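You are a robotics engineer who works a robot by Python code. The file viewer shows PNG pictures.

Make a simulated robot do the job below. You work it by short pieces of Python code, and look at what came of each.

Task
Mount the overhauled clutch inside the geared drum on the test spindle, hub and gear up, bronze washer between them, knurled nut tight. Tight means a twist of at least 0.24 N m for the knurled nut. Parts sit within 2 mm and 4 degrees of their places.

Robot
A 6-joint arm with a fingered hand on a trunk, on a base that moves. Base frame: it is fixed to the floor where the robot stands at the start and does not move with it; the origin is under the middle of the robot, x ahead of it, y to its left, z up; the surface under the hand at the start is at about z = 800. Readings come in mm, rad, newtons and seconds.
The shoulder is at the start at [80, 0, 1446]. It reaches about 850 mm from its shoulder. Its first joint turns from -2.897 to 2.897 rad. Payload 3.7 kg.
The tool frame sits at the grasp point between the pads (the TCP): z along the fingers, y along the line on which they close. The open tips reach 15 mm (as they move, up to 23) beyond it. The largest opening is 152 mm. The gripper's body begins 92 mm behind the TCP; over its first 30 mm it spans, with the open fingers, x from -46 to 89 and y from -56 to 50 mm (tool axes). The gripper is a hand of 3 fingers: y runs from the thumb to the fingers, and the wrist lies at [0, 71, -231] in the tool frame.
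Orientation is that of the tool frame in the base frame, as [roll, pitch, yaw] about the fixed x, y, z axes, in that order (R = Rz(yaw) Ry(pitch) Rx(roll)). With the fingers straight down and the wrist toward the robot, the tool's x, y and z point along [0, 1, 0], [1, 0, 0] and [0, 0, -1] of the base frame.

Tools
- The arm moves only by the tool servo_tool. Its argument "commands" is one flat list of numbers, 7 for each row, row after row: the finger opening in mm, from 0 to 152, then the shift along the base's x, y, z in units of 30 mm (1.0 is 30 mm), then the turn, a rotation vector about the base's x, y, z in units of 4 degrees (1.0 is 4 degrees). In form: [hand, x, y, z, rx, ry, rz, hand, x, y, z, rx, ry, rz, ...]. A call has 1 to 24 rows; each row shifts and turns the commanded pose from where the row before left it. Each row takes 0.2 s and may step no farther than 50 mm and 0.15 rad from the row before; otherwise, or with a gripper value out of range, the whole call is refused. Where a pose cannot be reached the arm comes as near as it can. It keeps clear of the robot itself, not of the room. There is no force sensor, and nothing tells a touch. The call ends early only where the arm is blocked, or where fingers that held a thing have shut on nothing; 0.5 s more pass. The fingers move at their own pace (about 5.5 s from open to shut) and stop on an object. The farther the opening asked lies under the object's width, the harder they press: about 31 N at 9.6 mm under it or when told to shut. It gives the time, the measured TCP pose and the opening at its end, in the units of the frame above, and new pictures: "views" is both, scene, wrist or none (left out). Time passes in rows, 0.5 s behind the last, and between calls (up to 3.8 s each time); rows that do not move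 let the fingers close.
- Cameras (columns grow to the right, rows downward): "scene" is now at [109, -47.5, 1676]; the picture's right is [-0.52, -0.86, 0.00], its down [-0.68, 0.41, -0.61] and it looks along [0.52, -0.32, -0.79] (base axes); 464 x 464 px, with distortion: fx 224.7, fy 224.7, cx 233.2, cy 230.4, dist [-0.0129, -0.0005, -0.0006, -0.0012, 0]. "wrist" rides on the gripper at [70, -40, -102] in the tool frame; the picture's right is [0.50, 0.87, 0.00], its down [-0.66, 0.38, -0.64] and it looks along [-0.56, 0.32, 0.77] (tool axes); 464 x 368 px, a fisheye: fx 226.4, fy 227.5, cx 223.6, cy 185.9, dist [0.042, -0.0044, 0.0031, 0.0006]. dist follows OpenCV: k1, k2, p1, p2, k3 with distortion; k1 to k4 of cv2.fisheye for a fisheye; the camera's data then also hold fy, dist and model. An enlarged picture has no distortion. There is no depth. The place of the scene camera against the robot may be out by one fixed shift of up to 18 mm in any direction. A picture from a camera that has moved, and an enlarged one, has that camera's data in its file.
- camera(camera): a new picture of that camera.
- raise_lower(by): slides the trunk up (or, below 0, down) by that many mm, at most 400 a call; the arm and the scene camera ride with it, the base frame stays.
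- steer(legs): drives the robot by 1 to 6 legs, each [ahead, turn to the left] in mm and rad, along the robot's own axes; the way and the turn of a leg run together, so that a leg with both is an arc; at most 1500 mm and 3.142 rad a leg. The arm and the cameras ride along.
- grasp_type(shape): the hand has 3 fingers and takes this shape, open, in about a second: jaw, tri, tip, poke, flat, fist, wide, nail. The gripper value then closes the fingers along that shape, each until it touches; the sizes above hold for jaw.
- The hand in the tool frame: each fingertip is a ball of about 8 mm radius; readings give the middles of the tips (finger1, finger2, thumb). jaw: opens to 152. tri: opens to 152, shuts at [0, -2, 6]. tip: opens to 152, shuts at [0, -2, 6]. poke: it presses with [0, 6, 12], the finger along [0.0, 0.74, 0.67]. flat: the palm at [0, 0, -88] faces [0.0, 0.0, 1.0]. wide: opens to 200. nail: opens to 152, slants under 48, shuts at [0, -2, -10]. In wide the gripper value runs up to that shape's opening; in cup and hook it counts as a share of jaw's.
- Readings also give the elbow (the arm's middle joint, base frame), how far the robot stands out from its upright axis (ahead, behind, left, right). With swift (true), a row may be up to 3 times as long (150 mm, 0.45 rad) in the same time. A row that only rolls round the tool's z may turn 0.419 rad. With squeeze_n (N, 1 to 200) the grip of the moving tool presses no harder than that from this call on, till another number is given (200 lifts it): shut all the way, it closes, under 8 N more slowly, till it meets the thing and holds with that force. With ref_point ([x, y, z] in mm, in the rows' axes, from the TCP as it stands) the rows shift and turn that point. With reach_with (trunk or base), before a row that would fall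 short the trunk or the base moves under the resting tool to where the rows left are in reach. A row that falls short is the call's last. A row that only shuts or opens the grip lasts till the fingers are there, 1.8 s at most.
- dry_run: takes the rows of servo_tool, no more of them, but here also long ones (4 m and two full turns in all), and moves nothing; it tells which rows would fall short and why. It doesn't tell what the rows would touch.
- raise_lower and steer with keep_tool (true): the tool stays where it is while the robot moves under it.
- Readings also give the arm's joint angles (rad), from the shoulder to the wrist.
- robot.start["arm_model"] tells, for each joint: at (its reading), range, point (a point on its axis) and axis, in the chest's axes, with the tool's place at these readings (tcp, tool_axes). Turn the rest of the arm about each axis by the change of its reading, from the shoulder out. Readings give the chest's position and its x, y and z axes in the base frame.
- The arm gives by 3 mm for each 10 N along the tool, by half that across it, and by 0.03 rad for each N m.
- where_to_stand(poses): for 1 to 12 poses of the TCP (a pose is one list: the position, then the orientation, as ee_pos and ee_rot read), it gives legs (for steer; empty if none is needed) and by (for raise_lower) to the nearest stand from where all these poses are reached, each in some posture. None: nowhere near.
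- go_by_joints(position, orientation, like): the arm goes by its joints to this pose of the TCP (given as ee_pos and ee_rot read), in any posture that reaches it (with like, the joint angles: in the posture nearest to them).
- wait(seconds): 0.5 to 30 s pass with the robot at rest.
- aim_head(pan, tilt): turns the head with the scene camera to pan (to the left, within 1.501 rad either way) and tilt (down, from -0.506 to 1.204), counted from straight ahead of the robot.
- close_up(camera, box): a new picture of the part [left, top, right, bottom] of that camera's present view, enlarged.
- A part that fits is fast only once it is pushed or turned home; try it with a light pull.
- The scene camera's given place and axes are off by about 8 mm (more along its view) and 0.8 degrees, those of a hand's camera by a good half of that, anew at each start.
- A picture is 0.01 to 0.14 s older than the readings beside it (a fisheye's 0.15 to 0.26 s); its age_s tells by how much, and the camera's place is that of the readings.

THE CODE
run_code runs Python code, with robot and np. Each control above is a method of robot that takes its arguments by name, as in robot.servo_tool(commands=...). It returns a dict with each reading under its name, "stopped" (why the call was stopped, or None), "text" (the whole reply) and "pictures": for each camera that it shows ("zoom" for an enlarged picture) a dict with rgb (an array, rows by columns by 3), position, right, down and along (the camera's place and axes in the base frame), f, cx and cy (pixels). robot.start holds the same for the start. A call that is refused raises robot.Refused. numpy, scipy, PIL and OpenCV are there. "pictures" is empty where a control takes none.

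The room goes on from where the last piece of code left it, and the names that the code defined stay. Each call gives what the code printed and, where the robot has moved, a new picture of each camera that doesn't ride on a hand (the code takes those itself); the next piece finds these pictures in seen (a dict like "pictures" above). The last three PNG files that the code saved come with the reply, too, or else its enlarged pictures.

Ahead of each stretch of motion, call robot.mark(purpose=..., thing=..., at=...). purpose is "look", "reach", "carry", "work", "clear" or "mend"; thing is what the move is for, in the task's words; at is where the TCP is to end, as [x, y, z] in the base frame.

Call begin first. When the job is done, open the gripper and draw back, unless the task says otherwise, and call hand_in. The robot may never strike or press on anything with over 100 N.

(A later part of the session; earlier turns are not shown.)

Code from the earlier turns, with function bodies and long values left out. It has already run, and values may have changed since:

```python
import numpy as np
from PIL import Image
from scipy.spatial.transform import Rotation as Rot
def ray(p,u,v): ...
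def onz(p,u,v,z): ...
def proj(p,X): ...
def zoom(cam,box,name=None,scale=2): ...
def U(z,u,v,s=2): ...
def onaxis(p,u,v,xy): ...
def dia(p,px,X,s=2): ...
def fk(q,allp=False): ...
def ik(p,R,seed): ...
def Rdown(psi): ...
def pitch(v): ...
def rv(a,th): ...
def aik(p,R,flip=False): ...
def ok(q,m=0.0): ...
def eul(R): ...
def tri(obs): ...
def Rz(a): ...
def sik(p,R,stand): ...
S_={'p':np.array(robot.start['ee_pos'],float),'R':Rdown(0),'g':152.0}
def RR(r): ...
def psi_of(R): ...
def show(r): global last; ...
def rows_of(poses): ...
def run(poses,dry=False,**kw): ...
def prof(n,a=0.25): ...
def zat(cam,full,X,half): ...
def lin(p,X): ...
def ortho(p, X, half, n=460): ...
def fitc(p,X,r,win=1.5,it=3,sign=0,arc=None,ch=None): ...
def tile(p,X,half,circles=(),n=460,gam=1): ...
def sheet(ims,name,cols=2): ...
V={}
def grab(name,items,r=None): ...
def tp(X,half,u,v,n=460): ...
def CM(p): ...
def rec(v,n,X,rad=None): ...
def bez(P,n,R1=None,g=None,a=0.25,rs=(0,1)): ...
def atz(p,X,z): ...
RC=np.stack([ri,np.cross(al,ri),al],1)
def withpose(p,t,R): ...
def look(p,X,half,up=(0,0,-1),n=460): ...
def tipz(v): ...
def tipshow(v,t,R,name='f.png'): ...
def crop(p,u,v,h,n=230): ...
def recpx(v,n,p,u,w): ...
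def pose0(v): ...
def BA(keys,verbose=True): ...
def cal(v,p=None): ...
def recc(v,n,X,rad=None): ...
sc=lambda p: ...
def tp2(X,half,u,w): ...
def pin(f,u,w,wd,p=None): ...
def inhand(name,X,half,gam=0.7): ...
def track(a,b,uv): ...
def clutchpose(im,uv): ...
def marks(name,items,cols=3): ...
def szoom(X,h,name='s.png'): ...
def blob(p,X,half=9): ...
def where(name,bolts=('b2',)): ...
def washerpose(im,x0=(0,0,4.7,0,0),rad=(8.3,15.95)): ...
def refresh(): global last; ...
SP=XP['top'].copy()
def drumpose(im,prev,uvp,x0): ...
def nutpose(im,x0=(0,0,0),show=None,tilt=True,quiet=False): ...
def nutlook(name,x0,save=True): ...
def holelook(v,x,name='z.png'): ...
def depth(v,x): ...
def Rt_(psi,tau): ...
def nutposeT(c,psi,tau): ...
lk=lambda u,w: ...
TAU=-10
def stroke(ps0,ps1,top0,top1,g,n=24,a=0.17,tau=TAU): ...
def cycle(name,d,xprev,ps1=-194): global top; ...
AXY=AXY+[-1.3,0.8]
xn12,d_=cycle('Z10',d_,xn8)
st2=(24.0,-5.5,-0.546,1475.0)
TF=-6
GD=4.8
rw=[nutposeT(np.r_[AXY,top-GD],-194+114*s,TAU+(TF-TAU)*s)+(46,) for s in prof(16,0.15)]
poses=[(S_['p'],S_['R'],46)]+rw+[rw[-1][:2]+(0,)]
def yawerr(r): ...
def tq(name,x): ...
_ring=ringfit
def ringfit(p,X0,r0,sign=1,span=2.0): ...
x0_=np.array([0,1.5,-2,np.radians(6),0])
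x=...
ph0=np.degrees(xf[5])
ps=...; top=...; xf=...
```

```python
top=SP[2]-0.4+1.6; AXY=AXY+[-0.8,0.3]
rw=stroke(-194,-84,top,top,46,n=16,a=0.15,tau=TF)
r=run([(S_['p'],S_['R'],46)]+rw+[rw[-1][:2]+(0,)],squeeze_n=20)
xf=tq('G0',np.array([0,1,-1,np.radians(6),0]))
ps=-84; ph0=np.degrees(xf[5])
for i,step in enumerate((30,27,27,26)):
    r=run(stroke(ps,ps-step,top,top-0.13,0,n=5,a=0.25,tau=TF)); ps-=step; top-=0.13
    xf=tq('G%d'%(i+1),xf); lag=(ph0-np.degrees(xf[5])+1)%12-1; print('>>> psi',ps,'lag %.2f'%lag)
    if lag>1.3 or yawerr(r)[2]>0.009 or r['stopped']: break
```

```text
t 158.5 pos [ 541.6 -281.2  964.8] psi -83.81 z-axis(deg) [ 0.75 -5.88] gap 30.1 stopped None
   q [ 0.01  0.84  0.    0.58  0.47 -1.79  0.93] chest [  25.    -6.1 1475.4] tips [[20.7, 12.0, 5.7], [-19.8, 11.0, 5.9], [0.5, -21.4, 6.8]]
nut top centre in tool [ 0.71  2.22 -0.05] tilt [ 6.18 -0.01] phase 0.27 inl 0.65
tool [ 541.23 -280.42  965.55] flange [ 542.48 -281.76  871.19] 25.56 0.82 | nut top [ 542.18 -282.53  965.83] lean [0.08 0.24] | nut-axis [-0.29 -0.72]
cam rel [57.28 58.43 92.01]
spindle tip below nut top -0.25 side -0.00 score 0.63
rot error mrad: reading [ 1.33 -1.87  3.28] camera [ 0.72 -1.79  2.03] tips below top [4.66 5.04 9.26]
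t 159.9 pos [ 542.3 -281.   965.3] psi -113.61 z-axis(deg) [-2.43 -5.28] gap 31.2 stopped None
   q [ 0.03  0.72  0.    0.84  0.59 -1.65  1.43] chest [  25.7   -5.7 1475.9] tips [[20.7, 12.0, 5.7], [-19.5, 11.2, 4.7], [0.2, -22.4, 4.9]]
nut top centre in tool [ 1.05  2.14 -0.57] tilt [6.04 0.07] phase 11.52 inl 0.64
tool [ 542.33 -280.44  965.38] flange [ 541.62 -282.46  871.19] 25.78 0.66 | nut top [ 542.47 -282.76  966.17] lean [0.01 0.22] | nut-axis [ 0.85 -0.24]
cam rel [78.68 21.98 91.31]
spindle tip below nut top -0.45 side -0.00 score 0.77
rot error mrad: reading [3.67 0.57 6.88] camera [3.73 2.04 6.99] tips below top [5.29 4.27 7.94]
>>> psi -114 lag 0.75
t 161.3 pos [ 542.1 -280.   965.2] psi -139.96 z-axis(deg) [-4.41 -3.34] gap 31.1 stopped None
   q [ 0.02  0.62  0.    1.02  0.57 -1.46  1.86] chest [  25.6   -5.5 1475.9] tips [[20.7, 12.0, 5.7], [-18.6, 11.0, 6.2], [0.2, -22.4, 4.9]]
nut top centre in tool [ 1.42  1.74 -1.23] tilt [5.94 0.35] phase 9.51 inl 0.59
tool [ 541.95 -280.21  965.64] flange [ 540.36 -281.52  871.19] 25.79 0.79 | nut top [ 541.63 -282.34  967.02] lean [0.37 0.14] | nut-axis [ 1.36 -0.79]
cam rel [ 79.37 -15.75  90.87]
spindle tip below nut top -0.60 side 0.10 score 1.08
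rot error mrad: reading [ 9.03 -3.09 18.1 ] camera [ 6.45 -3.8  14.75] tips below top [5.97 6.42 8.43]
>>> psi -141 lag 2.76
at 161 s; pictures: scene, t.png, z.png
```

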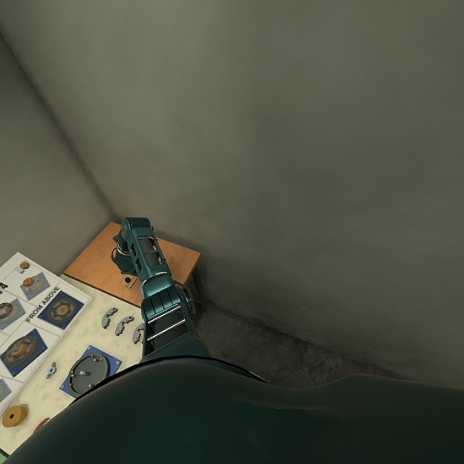

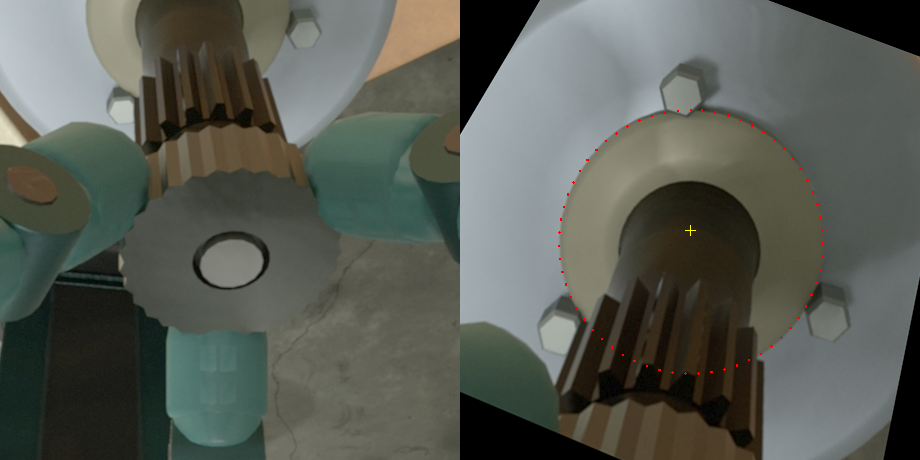

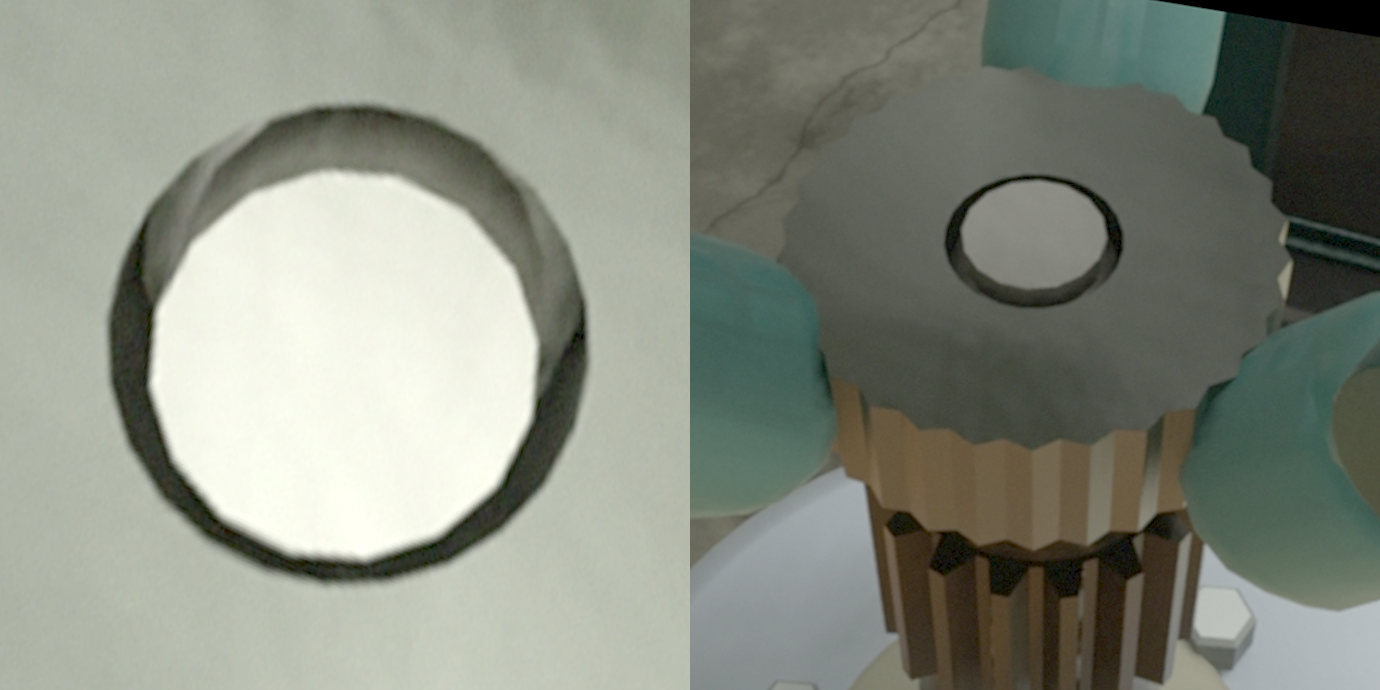

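```python
r=run(stroke(ps,ps-8,top,top,0,n=3,a=0.3,tau=TF)); ps-=8
xf=tq('G5',xf); lag=(ph0-np.degrees(xf[5])+1)%12-1; print('>>> psi',ps,'lag %.2f'%lag)
```

```text
t 162.4 pos [ 542.4 -280.   965.1] psi -147.87 z-axis(deg) [-4.98 -2.99] gap 31.1 stopped None
   q [ 0.02  0.6   0.    1.06  0.54 -1.4   2.  ] chest [  25.6   -5.6 1475.9] tips [[20.7, 12.0, 5.7], [-18.6, 11.0, 6.2], [0.2, -22.4, 4.9]]
nut top centre in tool [ 1.53  1.7  -1.27] tilt [6.21 0.45] phase 8.48 inl 0.49
tool [ 542.69 -280.37  965.14] flange [ 540.96 -281.44  871.19] 25.7 0.78 | nut top [ 542.19 -282.5   966.57] lean [ 0.41 -0.01] | nut-axis [ 1.33 -1.06]
cam rel [ 76.82 -26.05  90.55]
spindle tip below nut top -0.65 side -0.00 score 1.09
rot error mrad: reading [ 3.34 -1.62 19.74] camera [ 5.61  1.97 20.  ] tips below top [5.96 6.4  8.6 ]
>>> psi -149 lag 3.79
at 162 s; pictures: scene, t.png, z.png
```

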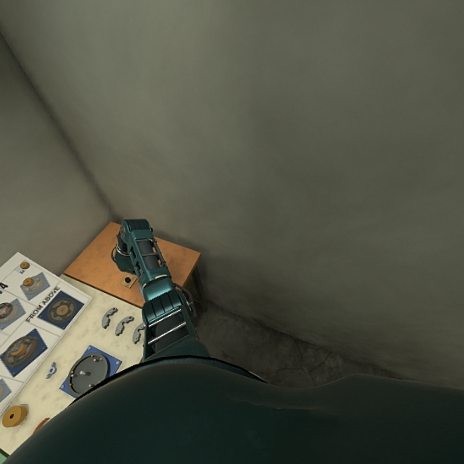

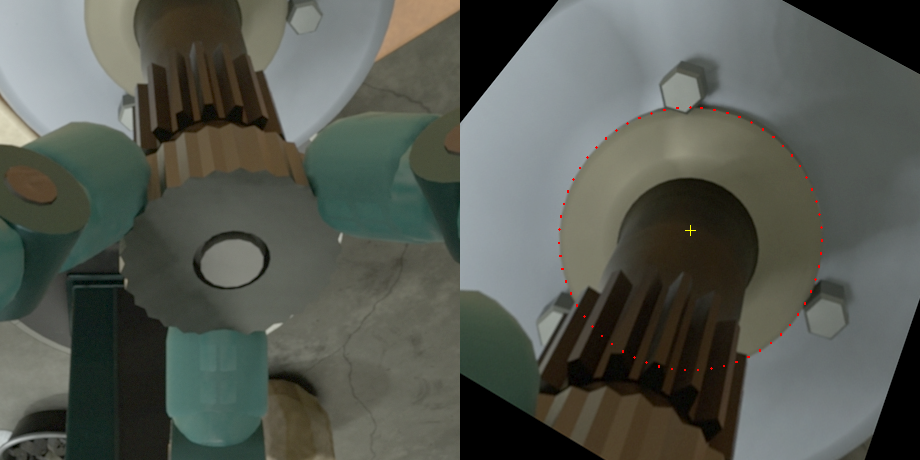

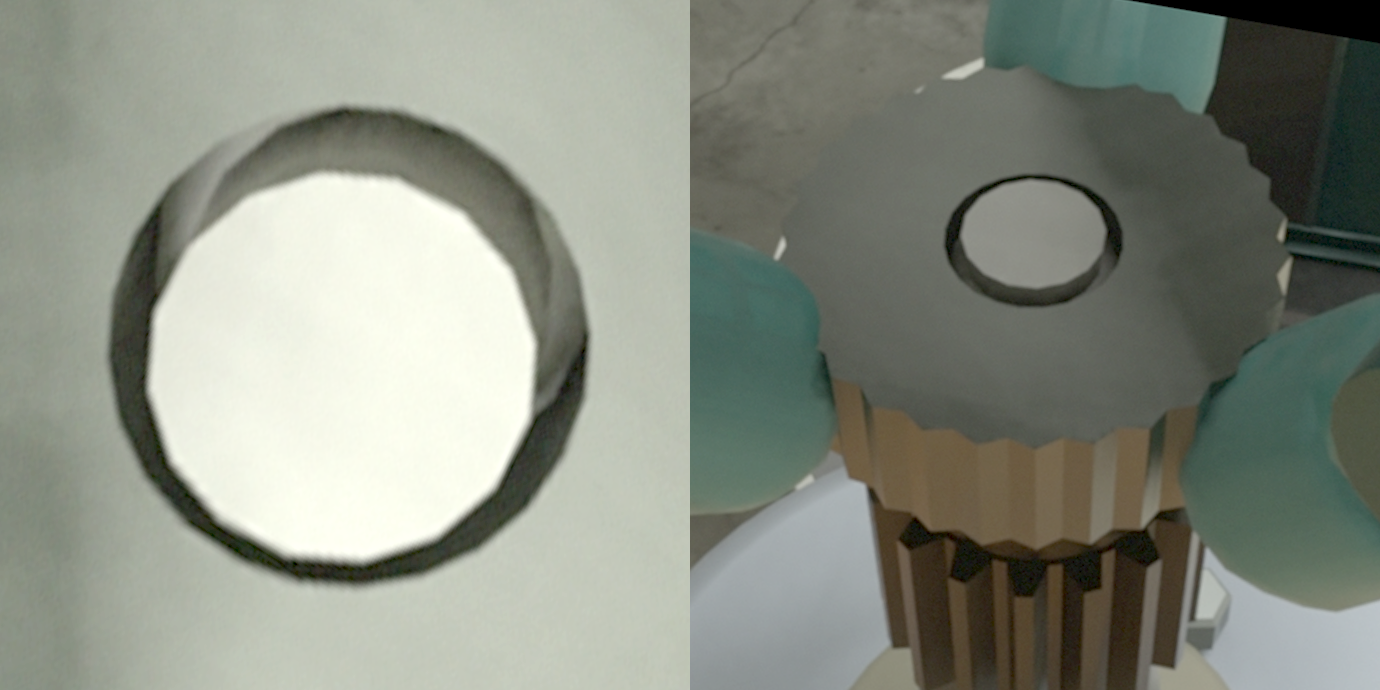

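```python
def tooth(k,x):
    pt,Rt=pose0(V[k]); t=Rt@Rot.from_rotvec([x[3],x[4],0]).as_matrix()@[np.cos(x[5]),np.sin(x[5]),0]; return np.degrees(np.arctan2(t[1],t[0]))%12
t0=tooth('G5',xf)
END=np.array([535,-390,1070.])
robot.mark(purpose='clear',thing='knurled nut',at=[float(x) for x in END])
r=run([(S_['p'],S_['R'],52)])
xo=tq('G6',xf); print('tooth heading before/after release',t0,tooth('G6',xo))
poses=bez([S_['p']+[0,0,70],S_['p']+[0,-20,105],END],10,Rdown(-155),g=100,a=0.3,rs=(0.2,1))
print([bool(ok(sik(p,R,st2),0.02)) for p,R,_ in poses]); run(poses,dry=True)
```

```text
t 163.6 pos [ 541.9 -279.3  965.6] psi -148.73 z-axis(deg) [-5.03 -2.92] gap 53.2 stopped None
   q [ 0.02  0.59  0.    1.07  0.54 -1.4   2.01] chest [  24.5   -5.4 1475.3] tips [[29.5, 16.8, 6.0], [-28.6, 16.4, 6.1], [0.3, -35.1, 6.1]]
nut top centre in tool [ 2.12  0.29 -0.02] tilt [ 6.33 -0.27] phase 7.15 inl 0.60
tool [ 541.17 -279.98  966.63] flange [ 541.16 -280.96  871.19] 25.8 0.81 | nut top [ 542.03 -281.94  966.67] lean [0.15 0.6 ] | nut-axis [ 0.91 -0.83]
cam rel [ 75.   -27.26  92.  ]
spindle tip below nut top -0.50 side -0.00 score 1.04
rot error mrad: reading [ 3.33 -1.64  4.74] camera [3.71 1.05 5.55] tips below top [4.37 4.35 9.71]
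tooth heading before/after release 5.682003437868985 6.129896721056298
[True, True, True, True, True, True, True, True, True, True]
rows 10 max step 25.31422769983245 0.02643968700243309
every row is in reach
fingertips at the last pose, as now bent (base frame): [[533.0, -424.0, 1062.0], [508.0, -371.0, 1062.0], [567.0, -375.0, 1062.0]]
at 164 s; pictures: scene, t.png, z.png
```

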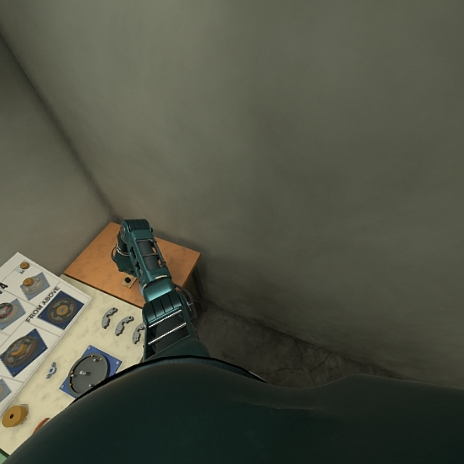

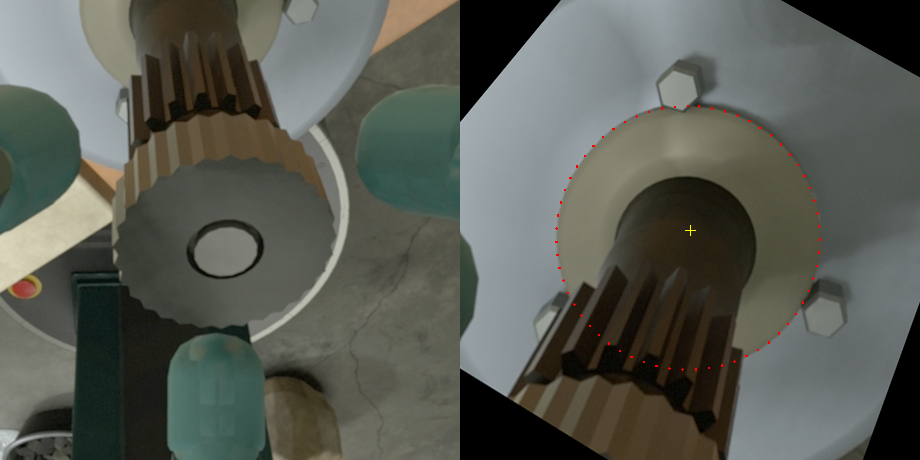

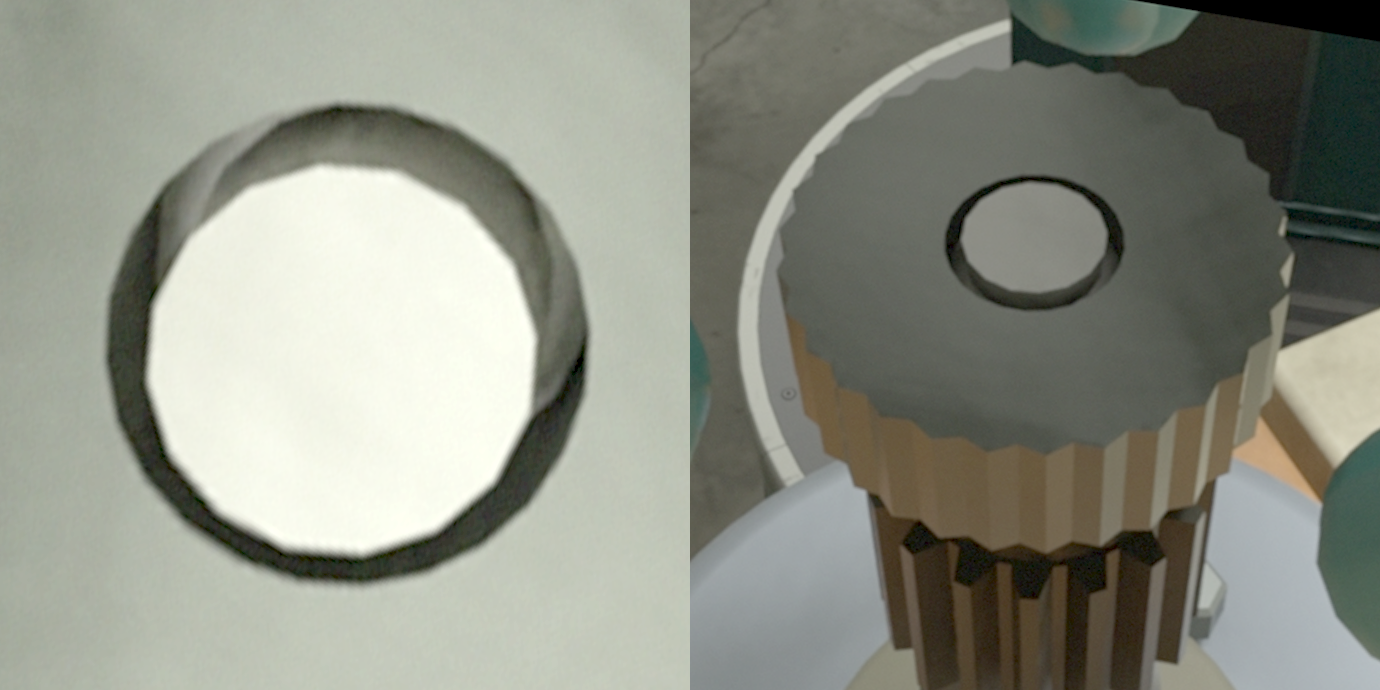

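```python
r=run(poses)
v=marks('END',[])
zz=zat('wrist',cal(v),np.r_[SP[:2],890],125); a,_,_=look(cal(v,zz),np.r_[SP[:2],890],95,up=(0,0,1),n=800); Image.fromarray(a).save('z.png')
sZ=szoom([640,-300,860],62)
```

```text
t 166.1 pos [ 536.2 -388.8 1067.9] psi -154.63 z-axis(deg) [0.26 0.06] gap 98.8 stopped None
   q [ 0.23  0.8   0.    1.03  0.65 -1.56  2.  ] chest [  24.4   -5.3 1475.3] tips [[50.0, 29.3, 6.0], [-50.2, 29.0, 6.2], [0.1, -57.9, 6.3]]
pose [ 535.68 -389.1  1068.25] []
at 166 s; pictures: scene, w.png, z.png, s.png
```

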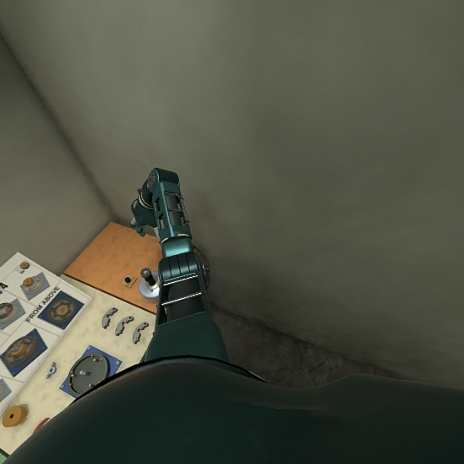

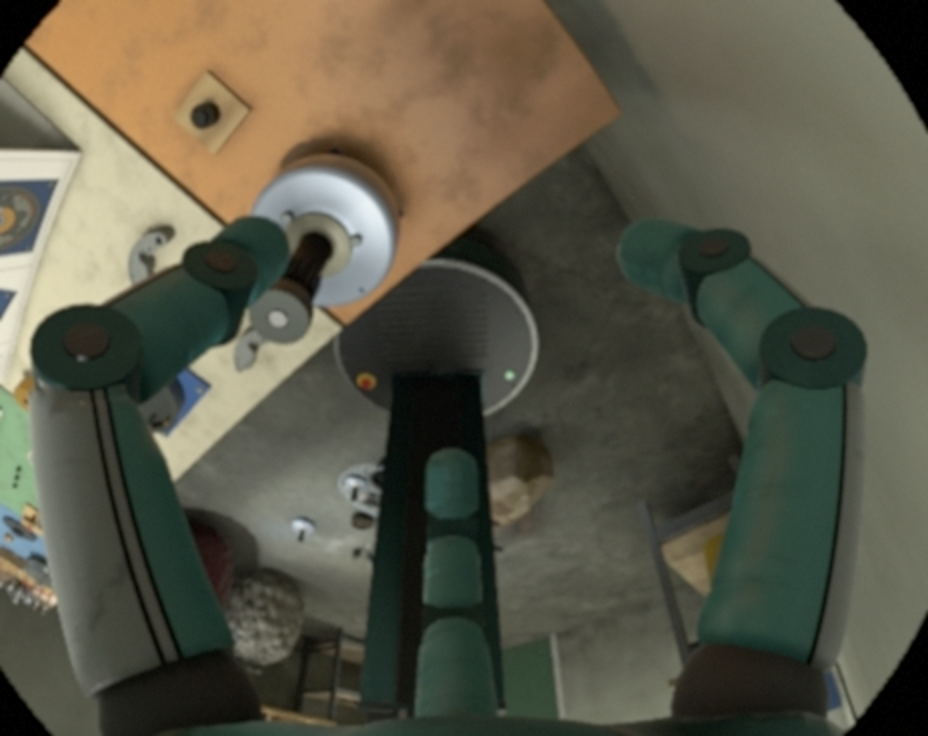

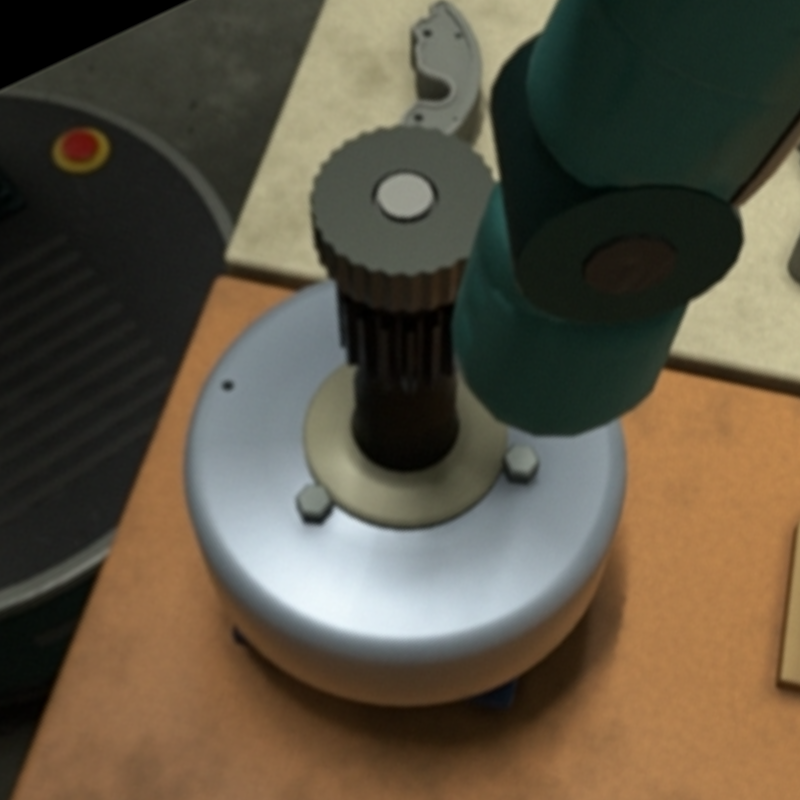

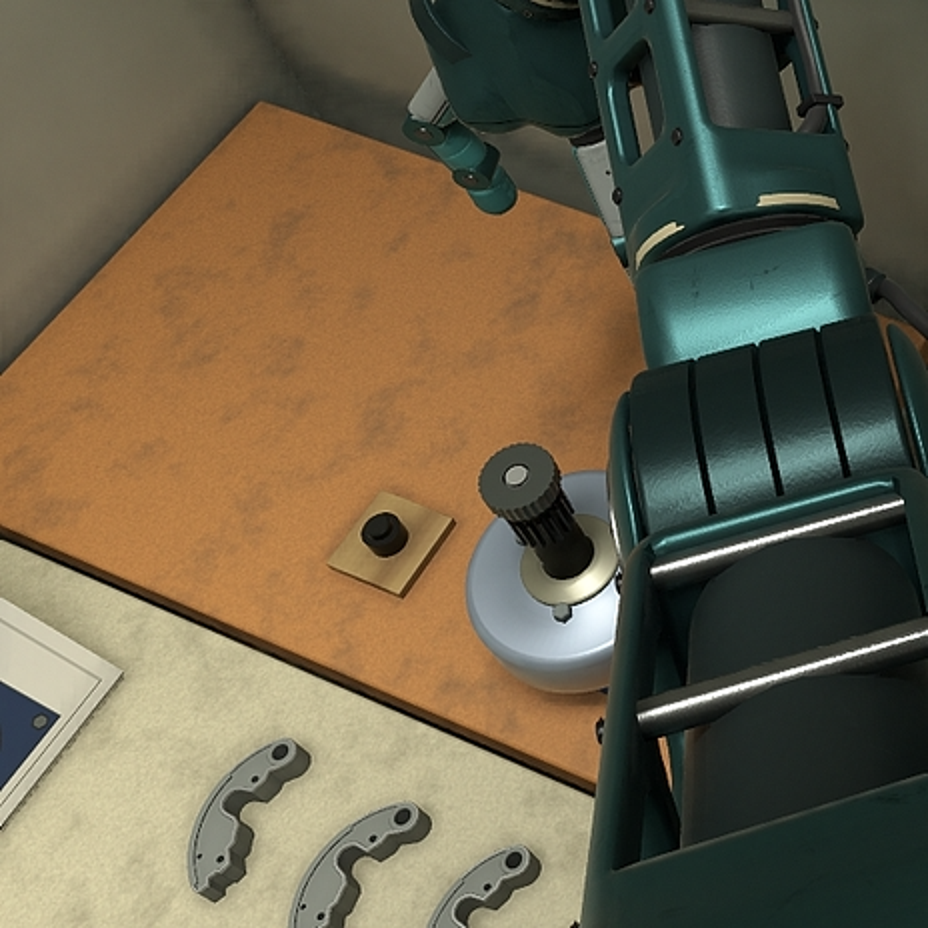

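Request:
hand_in()

```text
Handed in.
```

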